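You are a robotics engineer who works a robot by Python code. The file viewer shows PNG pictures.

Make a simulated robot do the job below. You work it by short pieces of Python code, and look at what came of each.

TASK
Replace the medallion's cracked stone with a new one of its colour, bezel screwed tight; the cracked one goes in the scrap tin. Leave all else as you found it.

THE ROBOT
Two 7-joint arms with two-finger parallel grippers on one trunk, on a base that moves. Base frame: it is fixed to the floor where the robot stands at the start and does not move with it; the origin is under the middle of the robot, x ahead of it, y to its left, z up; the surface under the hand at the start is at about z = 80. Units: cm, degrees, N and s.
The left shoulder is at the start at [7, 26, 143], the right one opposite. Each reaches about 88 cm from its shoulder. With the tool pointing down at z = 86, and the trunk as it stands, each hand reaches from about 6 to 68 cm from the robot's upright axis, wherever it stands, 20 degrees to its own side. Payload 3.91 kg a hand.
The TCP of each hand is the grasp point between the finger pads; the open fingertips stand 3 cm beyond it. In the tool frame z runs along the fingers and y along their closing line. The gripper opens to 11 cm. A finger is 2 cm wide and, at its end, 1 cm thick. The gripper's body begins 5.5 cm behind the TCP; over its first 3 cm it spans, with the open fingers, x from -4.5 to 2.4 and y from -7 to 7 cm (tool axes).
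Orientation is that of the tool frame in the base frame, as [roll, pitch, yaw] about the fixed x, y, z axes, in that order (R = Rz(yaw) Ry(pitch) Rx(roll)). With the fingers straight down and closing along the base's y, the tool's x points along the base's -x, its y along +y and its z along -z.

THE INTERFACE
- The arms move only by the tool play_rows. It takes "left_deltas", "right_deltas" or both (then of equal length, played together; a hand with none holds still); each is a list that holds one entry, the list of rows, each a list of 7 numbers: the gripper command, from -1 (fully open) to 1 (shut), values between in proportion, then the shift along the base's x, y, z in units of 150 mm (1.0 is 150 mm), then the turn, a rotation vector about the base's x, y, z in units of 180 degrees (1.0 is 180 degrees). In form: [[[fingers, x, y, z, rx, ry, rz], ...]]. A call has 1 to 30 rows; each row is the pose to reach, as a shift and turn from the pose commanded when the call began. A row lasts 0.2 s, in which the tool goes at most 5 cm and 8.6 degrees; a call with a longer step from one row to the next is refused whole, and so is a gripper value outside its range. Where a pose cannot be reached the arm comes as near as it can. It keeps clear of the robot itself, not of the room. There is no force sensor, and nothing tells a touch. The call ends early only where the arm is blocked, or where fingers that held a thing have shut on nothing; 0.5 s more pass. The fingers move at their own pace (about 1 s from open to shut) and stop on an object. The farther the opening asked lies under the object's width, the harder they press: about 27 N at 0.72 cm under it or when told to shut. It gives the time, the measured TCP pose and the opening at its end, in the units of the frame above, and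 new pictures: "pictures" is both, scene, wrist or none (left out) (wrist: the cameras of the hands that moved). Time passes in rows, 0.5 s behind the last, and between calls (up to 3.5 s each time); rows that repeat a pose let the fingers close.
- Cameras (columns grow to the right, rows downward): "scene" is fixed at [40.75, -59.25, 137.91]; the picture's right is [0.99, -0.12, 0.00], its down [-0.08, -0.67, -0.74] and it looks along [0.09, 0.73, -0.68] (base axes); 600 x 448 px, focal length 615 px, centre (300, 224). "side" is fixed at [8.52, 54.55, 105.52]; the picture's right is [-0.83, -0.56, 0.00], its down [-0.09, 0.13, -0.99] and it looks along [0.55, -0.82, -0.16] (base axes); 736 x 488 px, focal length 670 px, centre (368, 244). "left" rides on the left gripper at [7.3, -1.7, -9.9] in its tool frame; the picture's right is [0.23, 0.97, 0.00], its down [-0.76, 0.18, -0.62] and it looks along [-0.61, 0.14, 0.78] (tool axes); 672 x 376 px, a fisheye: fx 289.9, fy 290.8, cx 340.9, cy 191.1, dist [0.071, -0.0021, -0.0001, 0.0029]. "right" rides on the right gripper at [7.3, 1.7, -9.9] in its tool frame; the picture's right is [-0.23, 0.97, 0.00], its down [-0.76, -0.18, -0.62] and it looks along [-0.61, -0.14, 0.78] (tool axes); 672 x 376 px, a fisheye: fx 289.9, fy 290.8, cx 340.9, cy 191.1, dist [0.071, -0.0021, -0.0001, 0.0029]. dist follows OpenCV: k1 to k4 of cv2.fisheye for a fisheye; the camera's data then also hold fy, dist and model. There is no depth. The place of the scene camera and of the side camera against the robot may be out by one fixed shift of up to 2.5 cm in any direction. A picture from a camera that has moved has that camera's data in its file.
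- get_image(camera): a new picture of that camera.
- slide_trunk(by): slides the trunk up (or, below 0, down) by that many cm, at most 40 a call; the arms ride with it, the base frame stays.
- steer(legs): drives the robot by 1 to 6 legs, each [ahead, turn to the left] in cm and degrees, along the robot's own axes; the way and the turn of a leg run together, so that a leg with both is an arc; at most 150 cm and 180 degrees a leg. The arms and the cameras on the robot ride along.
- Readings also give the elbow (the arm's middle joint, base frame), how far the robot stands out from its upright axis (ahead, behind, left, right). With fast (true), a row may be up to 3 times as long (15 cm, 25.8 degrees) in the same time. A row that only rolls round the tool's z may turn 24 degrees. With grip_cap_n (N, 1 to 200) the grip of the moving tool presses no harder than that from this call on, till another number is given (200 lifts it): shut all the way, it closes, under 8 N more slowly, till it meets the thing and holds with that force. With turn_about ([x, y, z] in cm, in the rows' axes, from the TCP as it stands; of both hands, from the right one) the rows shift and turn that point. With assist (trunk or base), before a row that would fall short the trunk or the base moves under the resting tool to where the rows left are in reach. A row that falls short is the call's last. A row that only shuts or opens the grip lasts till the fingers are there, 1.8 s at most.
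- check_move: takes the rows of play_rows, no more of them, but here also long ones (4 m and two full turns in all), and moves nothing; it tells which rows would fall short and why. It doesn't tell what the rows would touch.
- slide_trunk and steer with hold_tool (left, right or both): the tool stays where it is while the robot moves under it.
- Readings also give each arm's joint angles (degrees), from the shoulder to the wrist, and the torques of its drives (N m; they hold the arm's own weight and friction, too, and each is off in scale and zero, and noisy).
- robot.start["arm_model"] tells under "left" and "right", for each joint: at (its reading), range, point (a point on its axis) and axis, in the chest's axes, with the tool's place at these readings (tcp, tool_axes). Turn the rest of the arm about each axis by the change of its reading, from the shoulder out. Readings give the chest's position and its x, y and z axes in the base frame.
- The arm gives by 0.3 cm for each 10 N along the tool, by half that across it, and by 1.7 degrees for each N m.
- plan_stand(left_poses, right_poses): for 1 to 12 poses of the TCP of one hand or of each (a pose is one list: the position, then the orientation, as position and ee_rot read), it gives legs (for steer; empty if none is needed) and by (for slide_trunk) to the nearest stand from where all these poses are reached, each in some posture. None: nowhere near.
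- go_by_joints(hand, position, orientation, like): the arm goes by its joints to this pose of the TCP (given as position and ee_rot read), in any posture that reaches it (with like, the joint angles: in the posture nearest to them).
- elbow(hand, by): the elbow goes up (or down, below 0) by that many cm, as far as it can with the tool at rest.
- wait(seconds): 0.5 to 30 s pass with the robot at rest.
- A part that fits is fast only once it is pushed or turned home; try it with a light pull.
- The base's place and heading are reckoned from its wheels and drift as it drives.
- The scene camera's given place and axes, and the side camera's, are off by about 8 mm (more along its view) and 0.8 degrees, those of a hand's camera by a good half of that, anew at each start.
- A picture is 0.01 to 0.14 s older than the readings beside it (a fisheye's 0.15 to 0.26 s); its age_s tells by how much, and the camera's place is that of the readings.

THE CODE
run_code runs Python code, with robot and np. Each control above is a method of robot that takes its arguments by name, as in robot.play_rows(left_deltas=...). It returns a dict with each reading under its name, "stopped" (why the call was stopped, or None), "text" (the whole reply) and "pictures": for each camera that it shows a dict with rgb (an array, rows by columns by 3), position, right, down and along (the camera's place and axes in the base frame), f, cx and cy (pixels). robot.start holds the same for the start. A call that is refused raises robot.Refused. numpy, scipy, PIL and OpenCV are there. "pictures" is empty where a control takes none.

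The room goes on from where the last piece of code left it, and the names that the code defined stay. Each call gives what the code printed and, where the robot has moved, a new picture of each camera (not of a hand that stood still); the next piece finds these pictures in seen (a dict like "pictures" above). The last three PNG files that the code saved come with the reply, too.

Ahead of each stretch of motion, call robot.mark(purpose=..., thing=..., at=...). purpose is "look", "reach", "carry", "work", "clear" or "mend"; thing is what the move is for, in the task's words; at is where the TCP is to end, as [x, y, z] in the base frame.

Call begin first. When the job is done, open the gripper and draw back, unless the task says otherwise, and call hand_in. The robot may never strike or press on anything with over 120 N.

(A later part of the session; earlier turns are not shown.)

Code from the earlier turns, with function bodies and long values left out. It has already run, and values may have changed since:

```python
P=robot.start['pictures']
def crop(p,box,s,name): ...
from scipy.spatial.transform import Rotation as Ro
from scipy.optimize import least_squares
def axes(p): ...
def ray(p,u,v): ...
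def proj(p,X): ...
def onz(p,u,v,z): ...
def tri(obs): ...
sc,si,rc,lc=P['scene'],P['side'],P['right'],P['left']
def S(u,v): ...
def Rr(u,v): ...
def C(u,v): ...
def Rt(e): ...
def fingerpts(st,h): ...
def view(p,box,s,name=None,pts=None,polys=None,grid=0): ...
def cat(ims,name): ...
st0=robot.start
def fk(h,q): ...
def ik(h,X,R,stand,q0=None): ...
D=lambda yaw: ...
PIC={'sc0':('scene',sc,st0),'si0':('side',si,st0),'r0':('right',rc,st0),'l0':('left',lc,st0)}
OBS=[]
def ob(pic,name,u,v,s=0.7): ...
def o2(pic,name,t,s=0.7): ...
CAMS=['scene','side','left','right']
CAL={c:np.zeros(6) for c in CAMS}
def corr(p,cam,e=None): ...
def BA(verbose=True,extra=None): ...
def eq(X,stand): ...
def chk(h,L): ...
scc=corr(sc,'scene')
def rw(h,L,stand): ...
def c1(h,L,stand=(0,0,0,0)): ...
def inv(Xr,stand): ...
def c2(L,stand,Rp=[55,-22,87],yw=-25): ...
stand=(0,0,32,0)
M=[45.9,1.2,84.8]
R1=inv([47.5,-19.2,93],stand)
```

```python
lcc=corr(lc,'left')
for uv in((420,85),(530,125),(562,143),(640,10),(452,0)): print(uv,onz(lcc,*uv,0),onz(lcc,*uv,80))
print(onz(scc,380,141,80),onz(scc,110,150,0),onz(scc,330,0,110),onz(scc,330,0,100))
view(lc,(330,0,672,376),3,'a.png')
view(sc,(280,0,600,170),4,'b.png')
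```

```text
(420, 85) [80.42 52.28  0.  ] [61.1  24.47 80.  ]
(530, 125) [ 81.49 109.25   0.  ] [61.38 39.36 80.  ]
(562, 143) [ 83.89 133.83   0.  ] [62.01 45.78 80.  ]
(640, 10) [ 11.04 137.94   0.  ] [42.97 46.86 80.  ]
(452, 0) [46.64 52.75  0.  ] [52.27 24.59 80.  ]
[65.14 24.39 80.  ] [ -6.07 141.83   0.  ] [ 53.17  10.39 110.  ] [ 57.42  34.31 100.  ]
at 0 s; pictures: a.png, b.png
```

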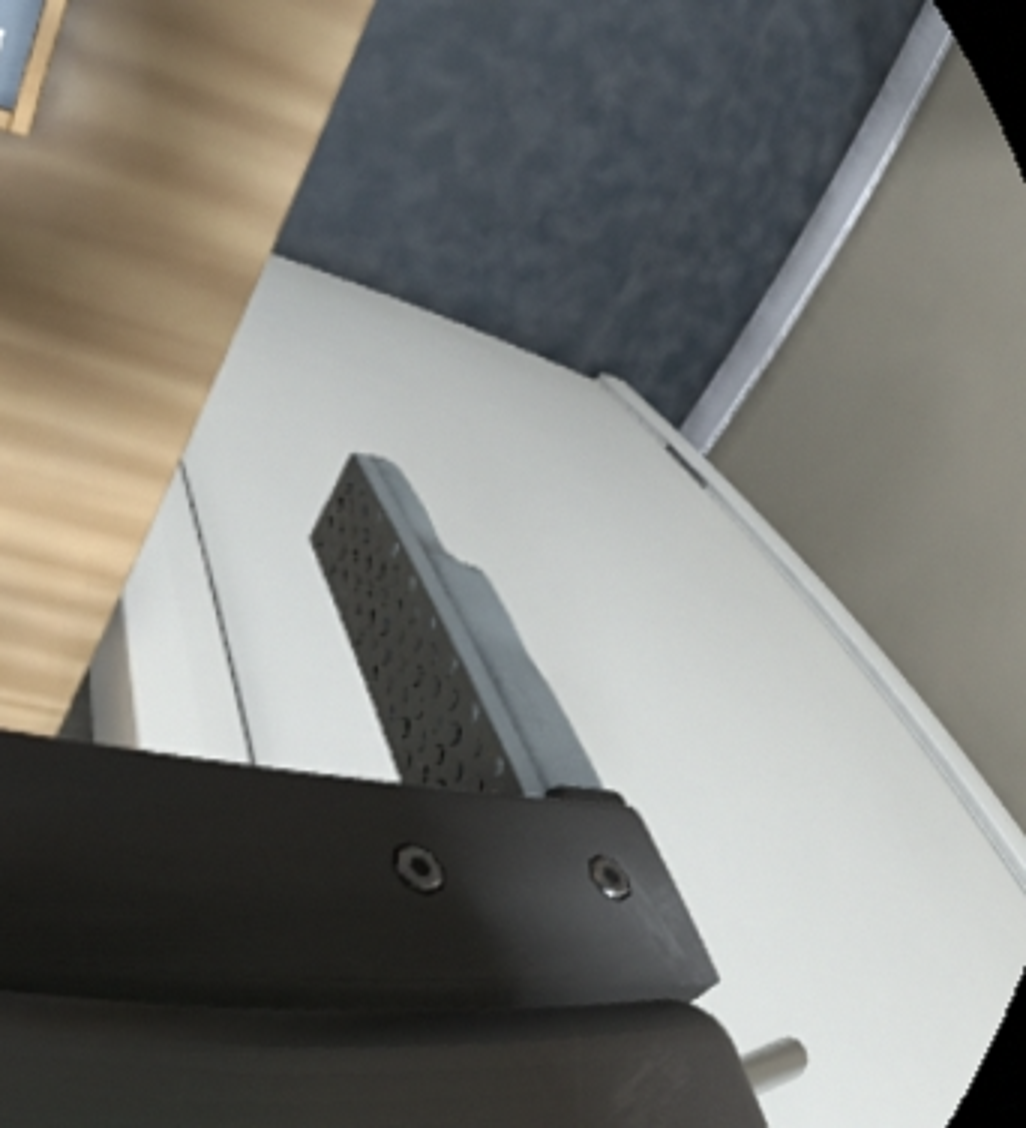

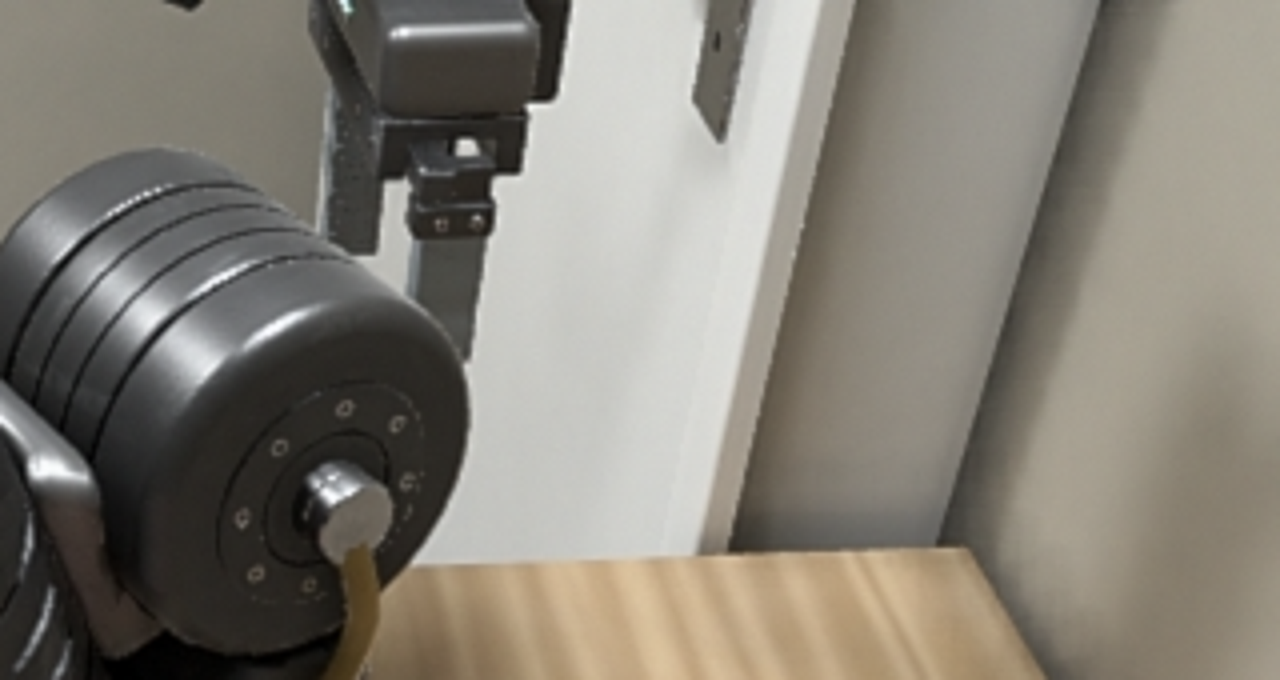

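```python
robot.mark(purpose='reach',thing='bezel',at=[50.9,9.8,95.8])
r=robot.steer(legs=[[0,32]])
print(r['text']);ST=r
g=robot.get_image(camera='right');print(g.keys())
```

```text
time_s: 2.2
left_position: [43.02, 46.34, 98.54]
left_ee_rot: [180.0, 0.0, -147.7]
left_width: 11.01
left_joint angles: [34.3, -5.8, -8.6, 68.0, 0.7, -102.8, 9.7]
left_joint torques: [19.58, 1.25, -2.48, 6.0, -0.02, -0.1, 0.0]
left_elbow: [14.36, 34.69, 113.9]
right_position: [50.93, 10.05, 95.93]
right_ee_rot: [-179.9, 0.0, -147.8]
right_width: 11.03
right_joint angles: [13.7, -8.6, 2.8, 95.9, -25.6, -111.3, 23.4]
right_joint torques: [13.71, -3.23, -1.88, 6.1, -0.1, 0.12, 0.03]
right_elbow: [26.85, -7.2, 107.39]
trunk travel left (down, up): [-94.0, 0.0]
robot x, y, heading: [-0.32, -0.19, 32.2]
stands out: [65.7, 28.4, 32.3, 32.6]
chest position: [0.14, -0.11, 143.01]
chest axes: [[0.8452, 0.5345, -0.0002], [-0.5345, 0.8452, 0.0007], [0.0006, -0.0005, 1.0]]
dict_keys(['stopped', 'text', 'taken', 'pictures'])
at 2 s; pictures: scene, right, left, side
```

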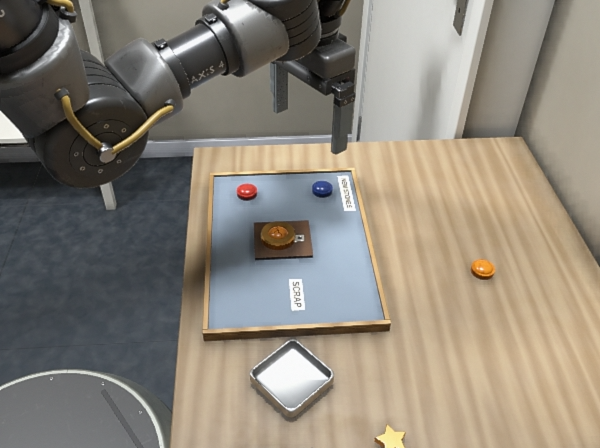

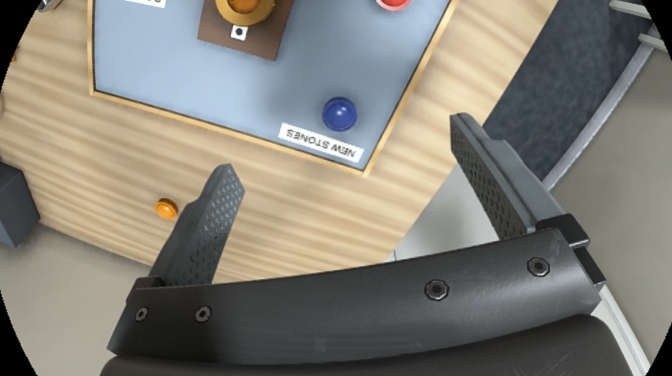

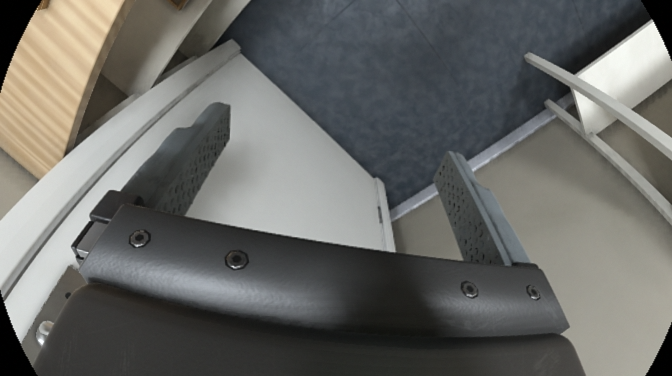

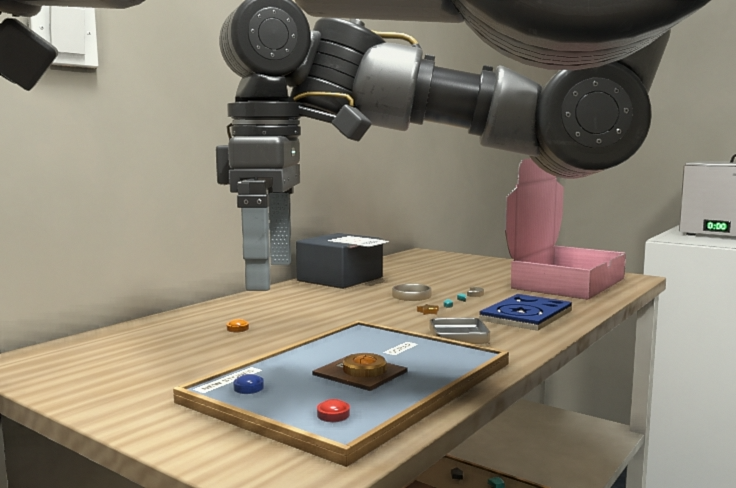

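```python
PIC['r1']=('right',seen['right'],ST);PIC['sc1']=('scene',seen['scene'],ST);PIC['si1']=('side',seen['side'],ST)
CMD={'p':np.array([50.93,10.05,95.88]),'yaw':32.25,'w':11.0}
gw=lambda w:float(np.clip(1-2*w/11,-1,1))
from scipy.ndimage import gaussian_filter1d
def plan(way,v=3.5,om=8.3,rnd=1.5,ease=(2,3)):
    # way: list of (xyz,yaw,width); corners are rounded, ends eased
    K=[np.r_[CMD['p'],CMD['yaw'],CMD['w']]]+[np.r_[np.array(p,float),y,w] for p,y,w in way]
    K=np.array(K);T=np.r_[0,np.cumsum([max(np.linalg.norm(d[:3])/v,abs(d[3])/om,1e-3) for d in np.diff(K,axis=0)])]
    t=np.linspace(0,T[-1],600);Q=np.c_[[np.interp(t,T,K[:,i]) for i in range(5)]].T
    if len(way)>1 and rnd>0:
        sg=min(rnd/v/2/(t[1]),120);E=np.r_[2*Q[0]-Q[:0:-1],Q,2*Q[-1]-Q[-2::-1]]
        Q=gaussian_filter1d(E,sg,axis=0)[599:1199]
    n=1
    while True:
        s=np.array([min(1,(i+1)/(ease[0]+1),(n-i)/(ease[1]+1)) for i in range(n)])
        if s.sum()>=T[-1]:break
        n+=1
    tt=np.cumsum(s)/s.sum()*T[-1]
    return np.c_[[np.interp(tt,t,Q[:,i]) for i in range(5)]].T
def torows(Q): return [[gw(q[4]),*map(float,(q[:3]-CMD['p'])/15),0.,0.,float((q[3]-CMD['yaw'])/180)] for q in Q]
LOG=[]
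def show(r):
    print('t',r['time_s'],'stop',r['stopped'],'pos',r['right_position'],'rot',r['right_ee_rot'],'yaw',round((r['right_ee_rot'][2]-180-CMD['yaw']+180)%360-180+CMD['yaw'],1),'w',r['right_width'],'| cmd',CMD['p'],round(CMD['yaw'],1))
    print('   q',r['right_joint angles'],'tau',r['right_joint torques'],'chest',r['chest position'])
def play(Q,**k):
    global ST
    Q=np.array(Q);r=robot.play_rows(right_deltas=[torows(Q)],**k);ST=r
    CMD.update(p=Q[-1,:3].copy(),yaw=float(Q[-1,3]),w=float(Q[-1,4]));LOG.append((dict(CMD),r));show(r)
    if r['stopped']: print(r['text'])
    return r
def check(Q): return robot.check_move(right_deltas=[torows(Q)])['text']
def snap(cam,n=4):
    L=[robot.get_image(camera=cam)['pictures'][cam] for _ in range(n)];p=dict(L[-1]);p['rgb']=np.mean([l['rgb'] for l in L],axis=0).round().astype(np.uint8);return p
Q=plan([([49.5,7.5,92],10,10),([45.95,1.2,88.3],-100,6.6)])
print(len(Q));t=check(Q);print(t)
if 'every row' in t:
    robot.mark(purpose='reach',thing='bezel',at=[45.95,1.2,84.9])
    play(Q)
```

```text
19
every row is in reach
t 6.5 stop None pos [46.04, 1.27, 88.3] rot [-179.9, -0.2, 80.1] yaw -99.9 w 6.51 | cmd [45.95  1.2  88.3 ] -100.0
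   q [-1.1, 4.5, -14.3, 101.8, 23.7, -100.3, 123.2] tau [8.67, -0.13, -0.65, 6.02, -0.13, 0.04, 0.01] chest [-0.03, -0.01, 143.04]
at 7 s; pictures: scene, right, side
```

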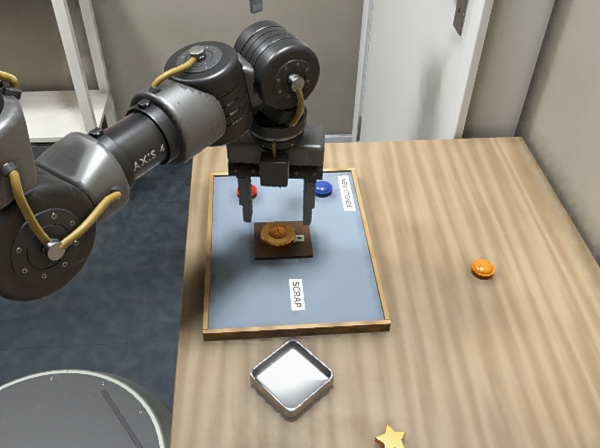

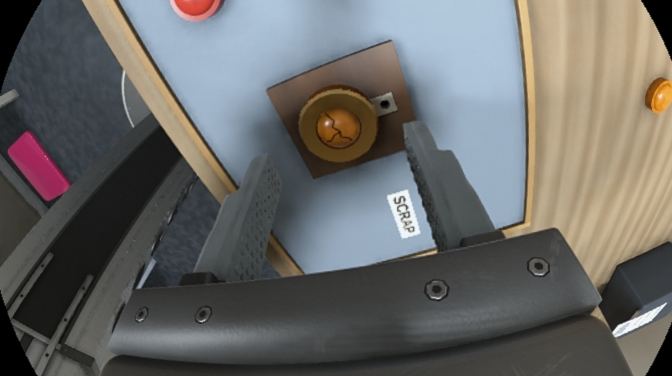

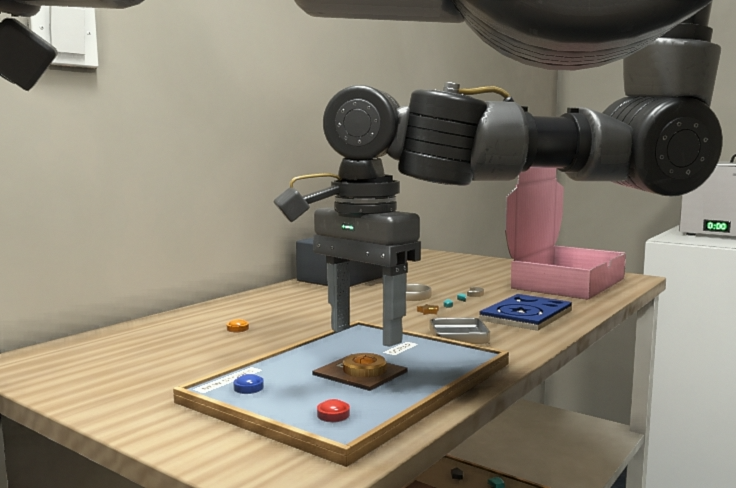

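```python
PIC['r2']=('right',seen['right'],ST);PIC['sc2']=('scene',seen['scene'],ST);PIC['si2']=('side',seen['side'],ST)
view(seen['right'],(240,25,450,205),7,'a.png')
cat([view(seen['side'],(305,300,415,400),8),view(seen['scene'],(230,190,330,270),8)],'b.png')
view(PIC['r1'][1],(80,0,390,230),5,'c.png')
```

```text
at 7 s; pictures: a.png, b.png, c.png
```

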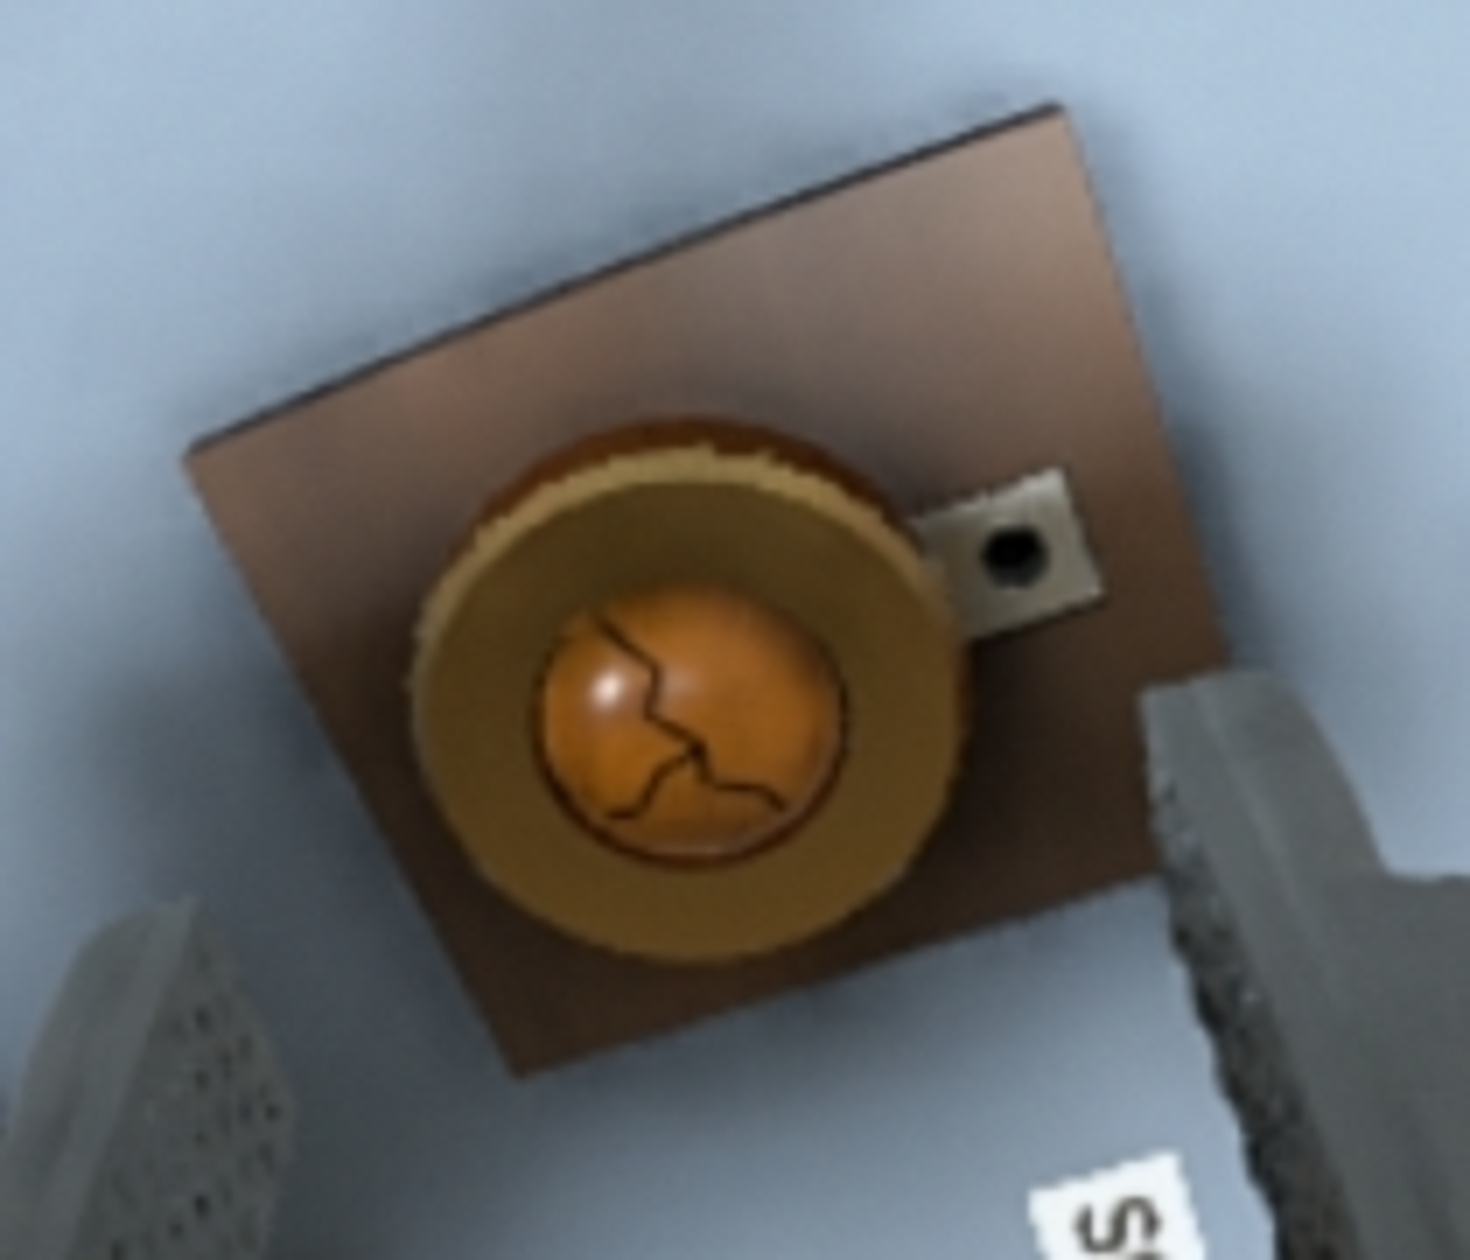

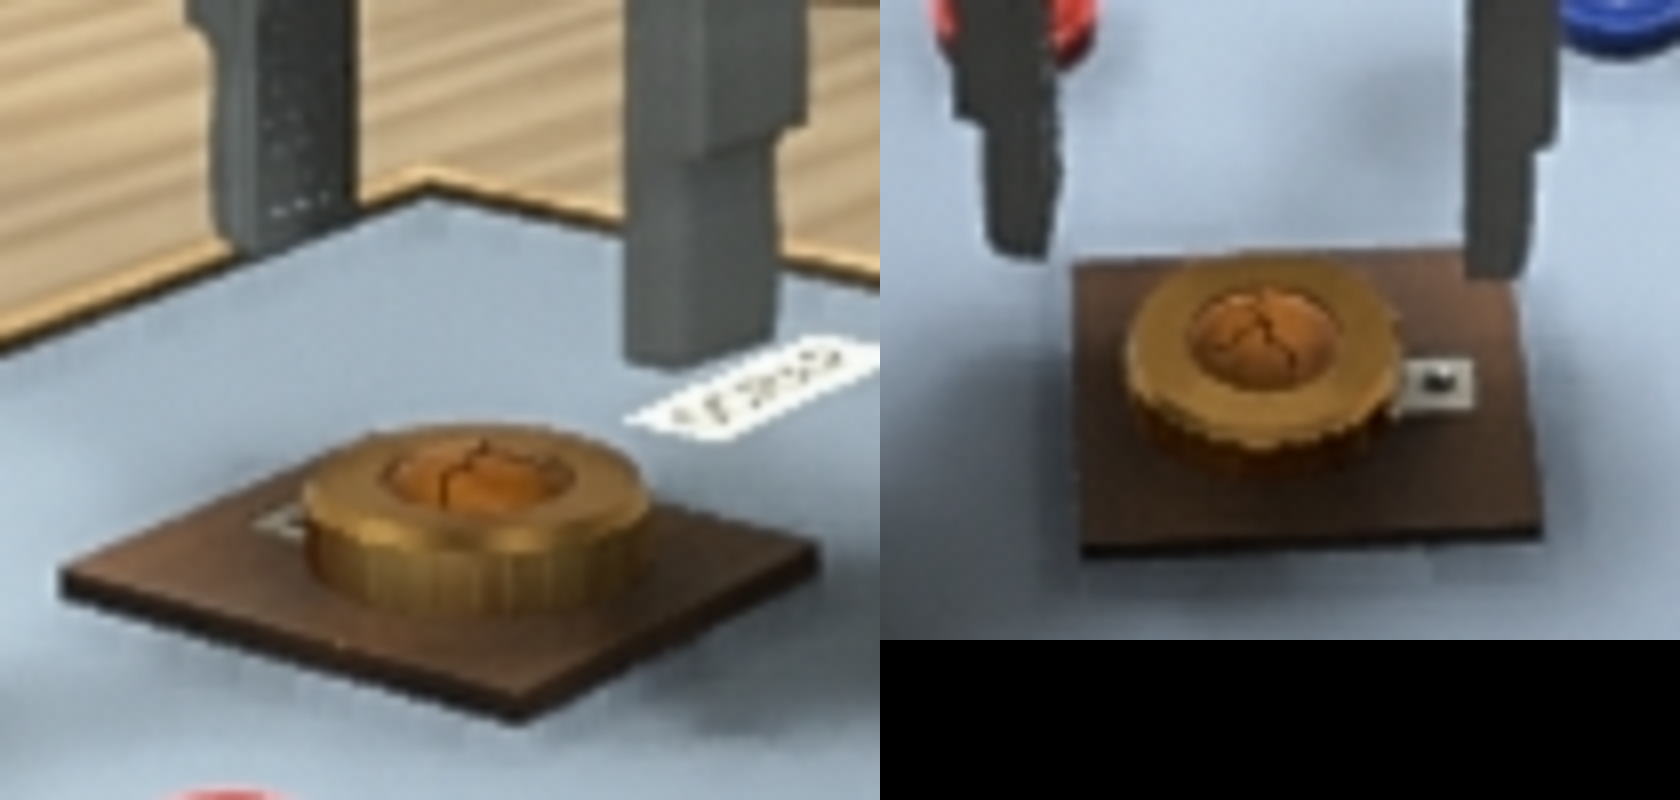

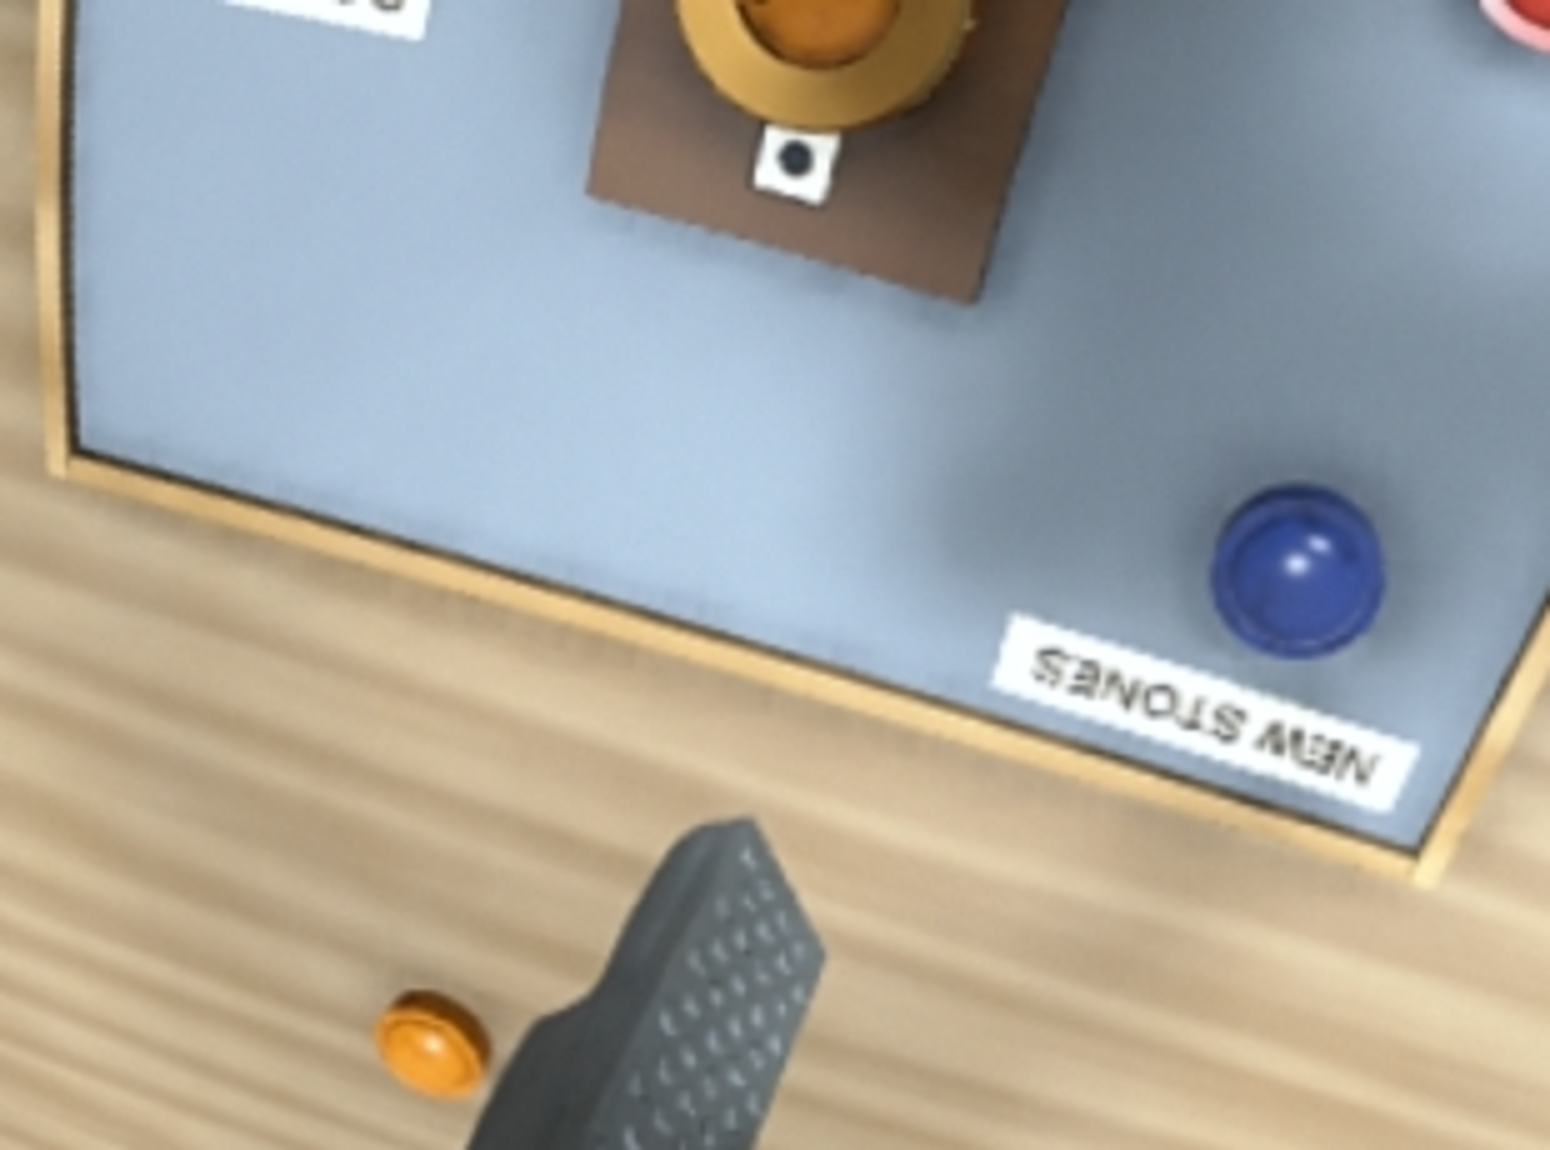

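```python
def add(pic,x0,y0,s,d,sig=0.5):
    for n,(u,v) in d.items(): ob(pic,n,x0+u/s,y0+v/s,sig)
add('r2',240,25,7,{'bNL':(185,461),'bFL':(1064,111),'bNR':(520,1080),'bez':(690,722),'crk':(697,748),'tabL':(1060,469),'tabR':(1102,595),('right',-1,1,0):(193,902),('right',-1,-1,0):(293,1113),('right',1,1,0):(1139,692),'s1':(1028,1190),'s2':(1177,1151)})
add('si2',305,300,8,{'bFL':(58,569),'bNL':(519,695),'bNR':(821,545),'crk':(482,452),('right',1,1,0):(264,255),('right',-1,1,0):(627,361)})
add('sc2',230-110,190,8,{'bNL':(1072,264),'bNR':(1081,544),'bFR':(1543,524),'crk':(1263,319),'tabL':(1472,358),'tabR':(1476,409),('right',-1,-1,0):(1049,260),('right',1,-1,0):(1467,279)})
add('r1',80,0,5,{'bFR':(586,192),'bFL':(977,306),'tabR':(753,186),'tabL':(825,205),'tFR':(48,474),'tFL':(1434,886),'lab1':(1391,814),'lab2':(1419,745),'lab3':(990,686),'new':(429,1050),'s2':(422,41)})
add('r0',510,0,12,{'bFR':(163,876),'crk':(727,322),'tabR':(478,745),'tabL':(612,742)})
def pert(p,st,h,d,drift):
    # returns function mapping nominal robot-borne points/dirs to true ones
    t=np.array(st[h+'_position']);R=Ro.from_rotvec(np.radians(d[3:])).as_matrix();T=t+d[:3]-R@t
    if st is st0:
        Rz=Ro.from_euler('z',drift[2],degrees=True).as_matrix();R=Rz@R;T=Rz@T+[drift[0],drift[1],0]
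    return R,T
CP={}
def BA(verbose=True,only=None):
    cnt={}
    for o in OBS:
        if isinstance(o[1],str): cnt.setdefault(o[1],[]).append(o)
    names=sorted(n for n in cnt if len(cnt[n])>1)
    OB=[o for o in OBS if not isinstance(o[1],str) or o[1] in names]
    X0=np.array([tri([(corr(PIC[o[0]][1],PIC[o[0]][0]),o[2],o[3]) for o in cnt[n]])[0] for n in names])
    used=sorted({o[0] for o in OB})
    keys=sorted({(id(PIC[k][2]),'right') for k in used}|{(id(st0),'left')});nk=len(keys);sts={id(PIC[k][2]):PIC[k][2] for k in used}
    o0=33+6*nk;by={k:[i for i,o in enumerate(OB) if o[0]==k] for k in used}
    UV=np.array([o[2:4] for o in OB]);SG=np.array([o[4] for o in OB])[:,None]
    RT={(i,h):Rt(sts[i][h+'_ee_rot']) for i,h in keys}
    def res(x,det=False):
        E={c:x[6*i:6*i+6] for i,c in enumerate(CAMS)};sh=x[24:27];g=x[27:30];dr=x[30:33];dd=x[33:o0].reshape(-1,6);X=dict(zip(names,x[o0:].reshape(-1,3)))
        T={k:pert(None,sts[k[0]],k[1],d,dr) for k,d in zip(keys,dd)};r=np.zeros((len(OB),2));cp={}
        for k in used:
            cam,p,st=PIC[k];q=corr(p,cam,E[cam])
            if cam in('left','right'):
                R,t=T[(id(st),cam)];q['position']=R@q['position']+t
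                for a in('right','down','along'):q[a]=R@q[a]
            cp[k]=q;Y=[]
            for i in by[k]:
                n=OB[i][1]
                if isinstance(n,str):Y.append(X[n])
                else:
                    h=n[0];R,t=T[(id(st),h)]
                    Y.append(R@(np.array(st[h+'_position'])+RT[(id(st),h)]@np.array([n[2]*(1+g[0]),n[1]*(st[h+'_width']/2+g[1]+n[3]),3+g[2]]))+t)
            r[by[k]]=proj(q,np.array(Y))
        r=(r-UV)/SG
        if det:return r,E,X,cp
        r=[r.ravel()]
        for c in CAMS:
            if c in('scene','side'): r+=[(E[c][:3]-axes(P[c])@sh)/[0.5,0.5,1.2],E[c][3:]/0.55]
            else: r+=[E[c][:3]/[0.28,0.28,0.55],E[c][3:]/0.35]
        r+=[sh/1.2,g/[0.05,0.1,0.15],dr/[0.3,0.3,0.5],(dd/[.05,.05,.05,.1,.1,.1]).ravel()]
        return np.concatenate(r)
    s=least_squares(res,np.r_[np.concatenate([CAL[c] for c in CAMS]),np.zeros(o0-24),X0.ravel()],loss='soft_l1',f_scale=2)
    r,E,X,cp=res(s.x,True);CAL.update(E);CP.update(cp)
    sd=np.sqrt(np.diag(np.linalg.inv(s.jac.T@s.jac)))
    if verbose:
        for c in CAMS: print(c,E[c])
        print('finger',s.x[27:30],sd[27:30],'drift',s.x[30:33])
        for i,n in enumerate(names):
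            if only is None or n in only: print(n,X[n],sd[o0+3*i:o0+3+3*i])
        for o,rr in zip(OB,r):
            if np.linalg.norm(rr)>1.8: print('res',o[:2],rr*o[4])
    return X
XW=BA()
def circ(c,r,n=48):
    a=np.linspace(0,2*np.pi,n,endpoint=False);return np.array(c)+np.c_[r*np.cos(a),r*np.sin(a),0*a]
c=XW['bez'];pl=[circ(c,1.17),circ(c,2.0),circ(c-[0,0,1.1],2.2)]
cat([view(CP['r2'],(280,70,400,180),6,polys=pl),view(CP['si2'],(330,335,400,390),12,polys=pl)],'a.png')
```

```text
scene [ 0.32 -1.39  0.79  0.11  0.48 -0.3 ]
side [-0.79 -0.24 -2.59 -0.03 -0.11  0.14]
left [ 0.01  0.21  0.35 -0.07  0.04  0.  ]
right [ 0.3  -0.43  0.51 -0.03 -0.47  0.58]
finger [-0.05  0.11 -0.06] [0.02 0.02 0.14] drift [-0.    0.03  0.1 ]
bFL [50.43  4.59 81.66] [0.06 0.05 0.15]
bFR [50.12 -2.21 81.65] [0.07 0.06 0.16]
bNL [42.94  4.85 81.66] [0.07 0.05 0.15]
bNR [42.66 -1.88 81.66] [0.07 0.06 0.15]
bez [45.93  1.39 82.74] [0.07 0.05 0.15]
crk [45.97  1.37 83.19] [0.07 0.05 0.15]
lab1 [57.78 14.38 81.21] [0.09 0.07 0.17]
lab2 [56.14 14.37 81.23] [0.09 0.07 0.17]
lab3 [57.43  6.29 81.27] [0.08 0.06 0.17]
new [71.92 -5.98 80.75] [0.12 0.11 0.18]
s1 [46.66 -5.62 81.18] [0.07 0.06 0.15]
s2 [48.25 -5.72 81.22] [0.07 0.06 0.15]
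s3 [ 46.42 -10.67  81.19] [0.09 0.09 0.19]
s4 [ 48.04 -10.73  81.23] [0.09 0.09 0.19]
tFL [58.93 15.73 81.62] [0.09 0.07 0.16]
tFR [ 57.66 -14.07  81.58] [0.1  0.1  0.17]
tNR [ 35.93 -13.14  81.55] [0.13 0.19 0.18]
tabL [49.44  1.83 81.63] [0.06 0.05 0.15]
tabR [49.4   0.61 81.58] [0.06 0.05 0.15]
res ('r0', ('right', -1, 1, 0)) [-2.27  3.4 ]
res ('r0', ('right', -1, -1, 0)) [-2.53  2.89]
res ('r0', ('right', 1, 1, 0)) [-1.33  3.53]
res ('r0', ('right', 1, -1, 0)) [-1.71  1.33]
res ('r2', ('right', -1, 1, 0)) [ 1.63 -1.39]
res ('r2', ('right', -1, -1, 0)) [ 0.64 -1.86]
res ('r2', ('right', 1, 1, 0)) [ 1.86 -1.33]
res ('si2', ('right', 1, 1, 0)) [-1.14  0.13]
at 7 s; pictures: a.png
```

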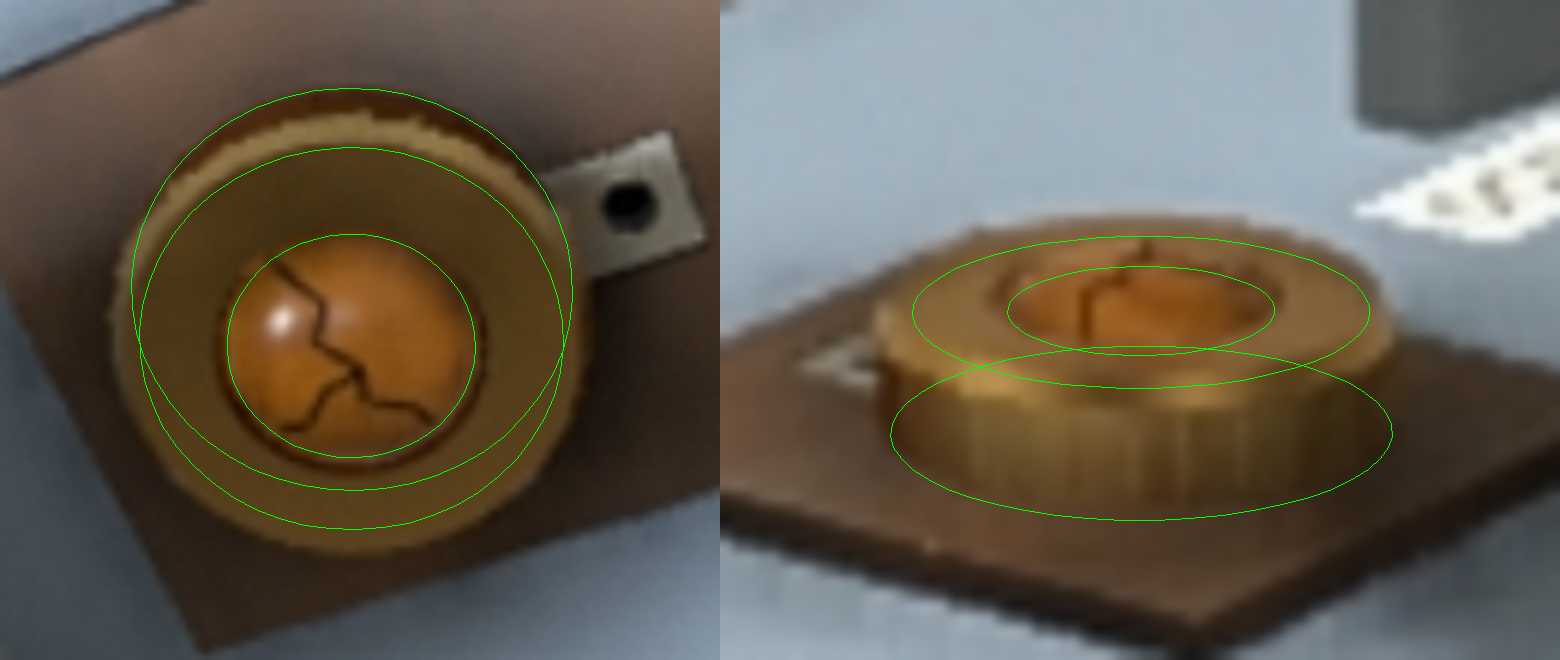

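```python
for k in('r0','r1','r2'):
    _,p,st=PIC[k];R=Rt(st['right_ee_rot'])
    print(k,(p['position']-st['right_position'])@R,np.round(axes(p)@R,4).tolist(),p['position'])
for i in range(3):
    g=robot.get_image(camera='right');print(g['pictures']['right']['position'],g['text'][:300],g['taken'])
cat([view(PIC['r0'][1],(170,90,520,300),3),view(PIC['r2'][1],(170,90,520,300),3)],'a.png')
```

```text
r0 [ 7.38  1.74 -9.84] [[-0.2239, 0.9746, 0.0015], [-0.763, -0.1743, -0.6226], [-0.6065, -0.1406, 0.7825]] [ 40.99 -16.91 105.62]
r1 [ 7.46  1.81 -9.82] [[-0.2266, 0.9739, -0.0017], [-0.7623, -0.1785, -0.6221], [-0.6061, -0.1397, 0.7829]] [ 43.64   7.62 105.75]
r2 [ 7.27  1.53 -9.95] [[-0.2267, 0.974, -0.0024], [-0.7604, -0.1784, -0.6245], [-0.6086, -0.1398, 0.781]] [48.81  8.13 98.27]
[48.81  8.13 98.27] taken 
[48.81  8.13 98.27] taken 
[48.81  8.13 98.27] taken
at 7 s; pictures: none, as the robot has not moved
```

```python
MT=np.array([7.33,1.70,-9.88]);MR=Ro.from_matrix([axes(PIC[k][1])@Rt(PIC[k][2]['right_ee_rot']) for k in('r0','r1','r2')]).mean().as_matrix()
def best(st,p,cmd=None):
    Rs=[Rt(st['right_ee_rot']),axes(p).T@MR]+([D(cmd['yaw'])] if cmd else [])
    R=Ro.from_matrix(Rs).mean().as_matrix()
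    ts=[np.array(st['right_position']),p['position']-Rs[1]@MT]+([cmd['p']] if cmd else [])
    t=np.mean(ts,axis=0)
    q=dict(p);q['position']=t+R@MT;q['right'],q['down'],q['along']=MR@R.T
    return t,Ro.from_matrix(R).as_euler('xyz',degrees=True),q
def reg(i,pics,st,cmd=None):
    t,e,q=best(st,pics['right'],cmd);s=dict(st);s['right_position']=t;s['right_ee_rot']=e
    PIC['r%s'%i]=('right',q,s)
    for a,b in(('sc','scene'),('si','side')):
        if b in pics: PIC[a+str(i)]=(b,pics[b],s)
    for a,b in(('sc','scene'),('si','side'),('r','right')):
        if b in pics: CP[a+str(i)]=corr(PIC[a+str(i)][1],b)
    print('tcp',i,t,e)
    return s
old=dict(PIC)
gp=lambda i:{'right':old['r%d'%i][1],'scene':old['sc%d'%i][1],'side':old['si%d'%i][1]}
st0=reg(0,gp(0),robot.start);PIC['l0']=('left',lc,st0)
reg(1,gp(1),old['r1'][2]);reg(2,gp(2),old['r2'][2],CMD)
OBS[:]=[o for o in OBS if not(o[1]=='bez' and o[0] in('si0','sc0'))]
add('si2',305,300,8,{'bez':(479,476)});add('sc2',120,190,8,{'bez':(1264,339)})
XW=BA()
c=XW['bez'];pl=[circ(c,1.27),circ(c,2.13),circ(c-[0,0,1.1],2.3)]
cat([view(CP['r2'],(280,70,400,180),6,polys=pl),view(CP['si2'],(330,335,400,390),12,polys=pl)],'a.png')
```

```text
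tcp 0 [ 48.35 -18.63  95.77] [179.96   0.07 179.95]
tcp 1 [50.84 10.06 95.9 ] [-179.93   -0.03 -147.83]
tcp 2 [45.95  1.23 88.33] [-179.95   -0.09   80.05]
scene [ 0.24 -1.35  0.73  0.12  0.58 -0.52]
side [-0.63 -0.27 -2.56 -0.05 -0.25  0.23]
left [ 0.01  0.18  0.38 -0.14  0.05 -0.02]
right [ 0.19 -0.34  0.51  0.05 -0.34  0.48]
finger [-0.03  0.09 -0.06] [0.01 0.02 0.14] drift [ 0.04 -0.02  0.15]
bFL [50.5   4.56 81.67] [0.05 0.05 0.15]
bFR [50.21 -2.25 81.65] [0.05 0.06 0.16]
bNL [43.01  4.81 81.64] [0.05 0.05 0.15]
bNR [42.73 -1.94 81.63] [0.05 0.06 0.15]
bez [46.02  1.37 82.78] [0.05 0.05 0.15]
crk [46.05  1.33 83.19] [0.05 0.05 0.15]
lab1 [57.84 14.38 81.25] [0.08 0.07 0.17]
lab2 [56.19 14.36 81.27] [0.07 0.07 0.17]
lab3 [57.5   6.29 81.29] [0.07 0.06 0.17]
new [72.02 -5.96 80.77] [0.11 0.1  0.18]
s1 [46.76 -5.67 81.16] [0.06 0.06 0.15]
s2 [48.36 -5.77 81.2 ] [0.05 0.06 0.15]
s3 [ 46.51 -10.74  81.18] [0.08 0.09 0.19]
s4 [ 48.14 -10.8   81.23] [0.08 0.09 0.19]
tFL [58.98 15.72 81.66] [0.08 0.07 0.16]
tFR [ 57.8  -14.12  81.57] [0.09 0.1  0.17]
tNR [ 36.01 -13.21  81.51] [0.12 0.19 0.18]
tabL [49.52  1.8  81.63] [0.05 0.05 0.15]
tabR [49.49  0.58 81.58] [0.05 0.05 0.15]
at 7 s; pictures: a.png
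```

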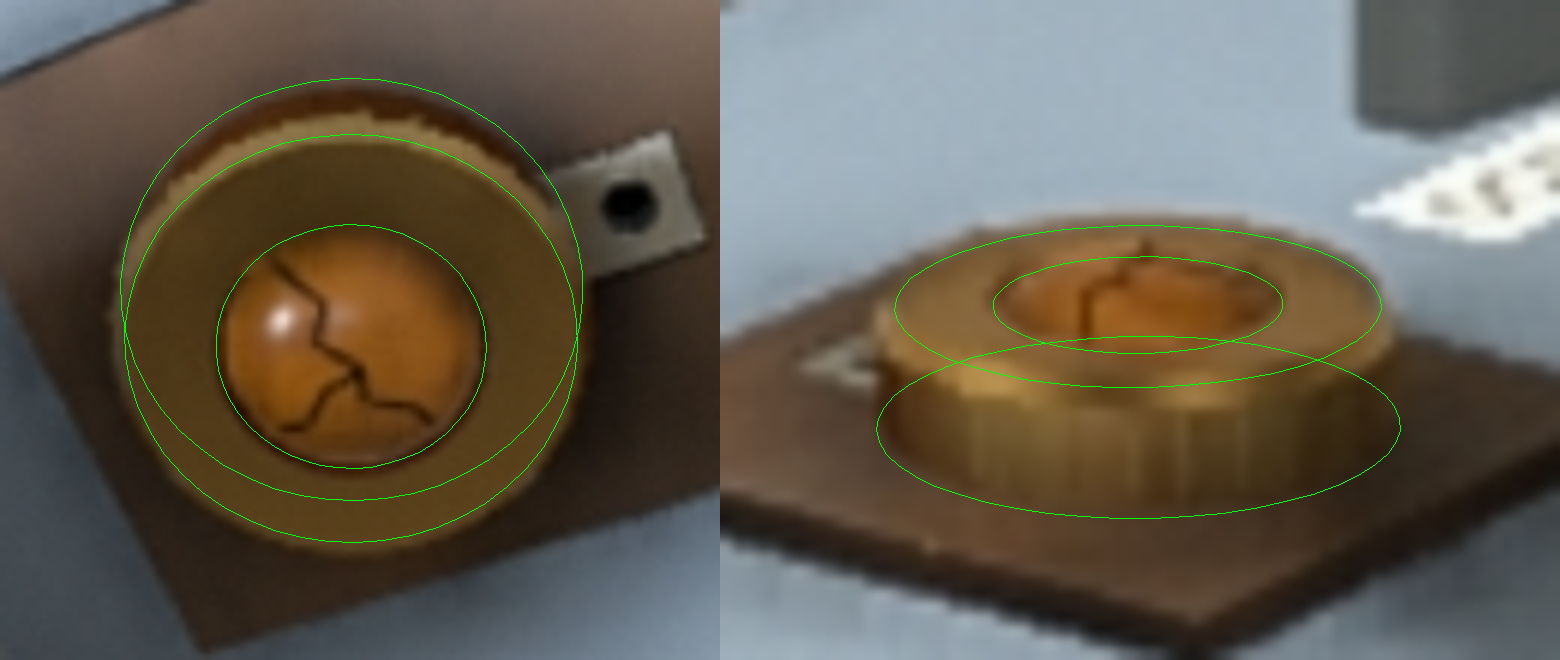

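```python
MC=np.array([46.0,1.32])
def grip(w,**k):
    return play([np.r_[CMD['p'],CMD['yaw'],w]],**k)
robot.mark(purpose='reach',thing='bezel',at=[*MC,84.88])
Q=plan([([*MC,84.88],-100,5.8)],v=1.2,ease=(1,2))
Q=np.r_[Q,[np.r_[Q[-1,:4],0]]]
play(Q)
def look(i):
    pics={c:snap(c,3) for c in('right','scene','side')};return reg(i,pics,ST)
look(3)
view(CP['r3'],(230,60,470,260),5,'a.png')
cat([view(CP['si3'],(305,320,415,400),8),view(CP['sc3'],(230,190,330,270),8)],'b.png')
```

```text
t 8.8 stop None pos [46.12, 1.46, 84.86] rot [-179.8, -0.1, 80.3] yaw -99.7 w 4.42 | cmd [46.    1.32 84.88] -100.0
   q [-1.2, 1.7, -11.7, 94.8, 23.5, -93.8, 120.3] tau [9.23, -0.07, -0.61, 6.06, -0.09, -0.12, 0.12] chest [-0.03, -0.02, 143.04]
tcp 3 [46.05  1.49 84.86] [-179.82   -0.03   80.23]
at 9 s; pictures: scene, right, side, a.png, b.png
```

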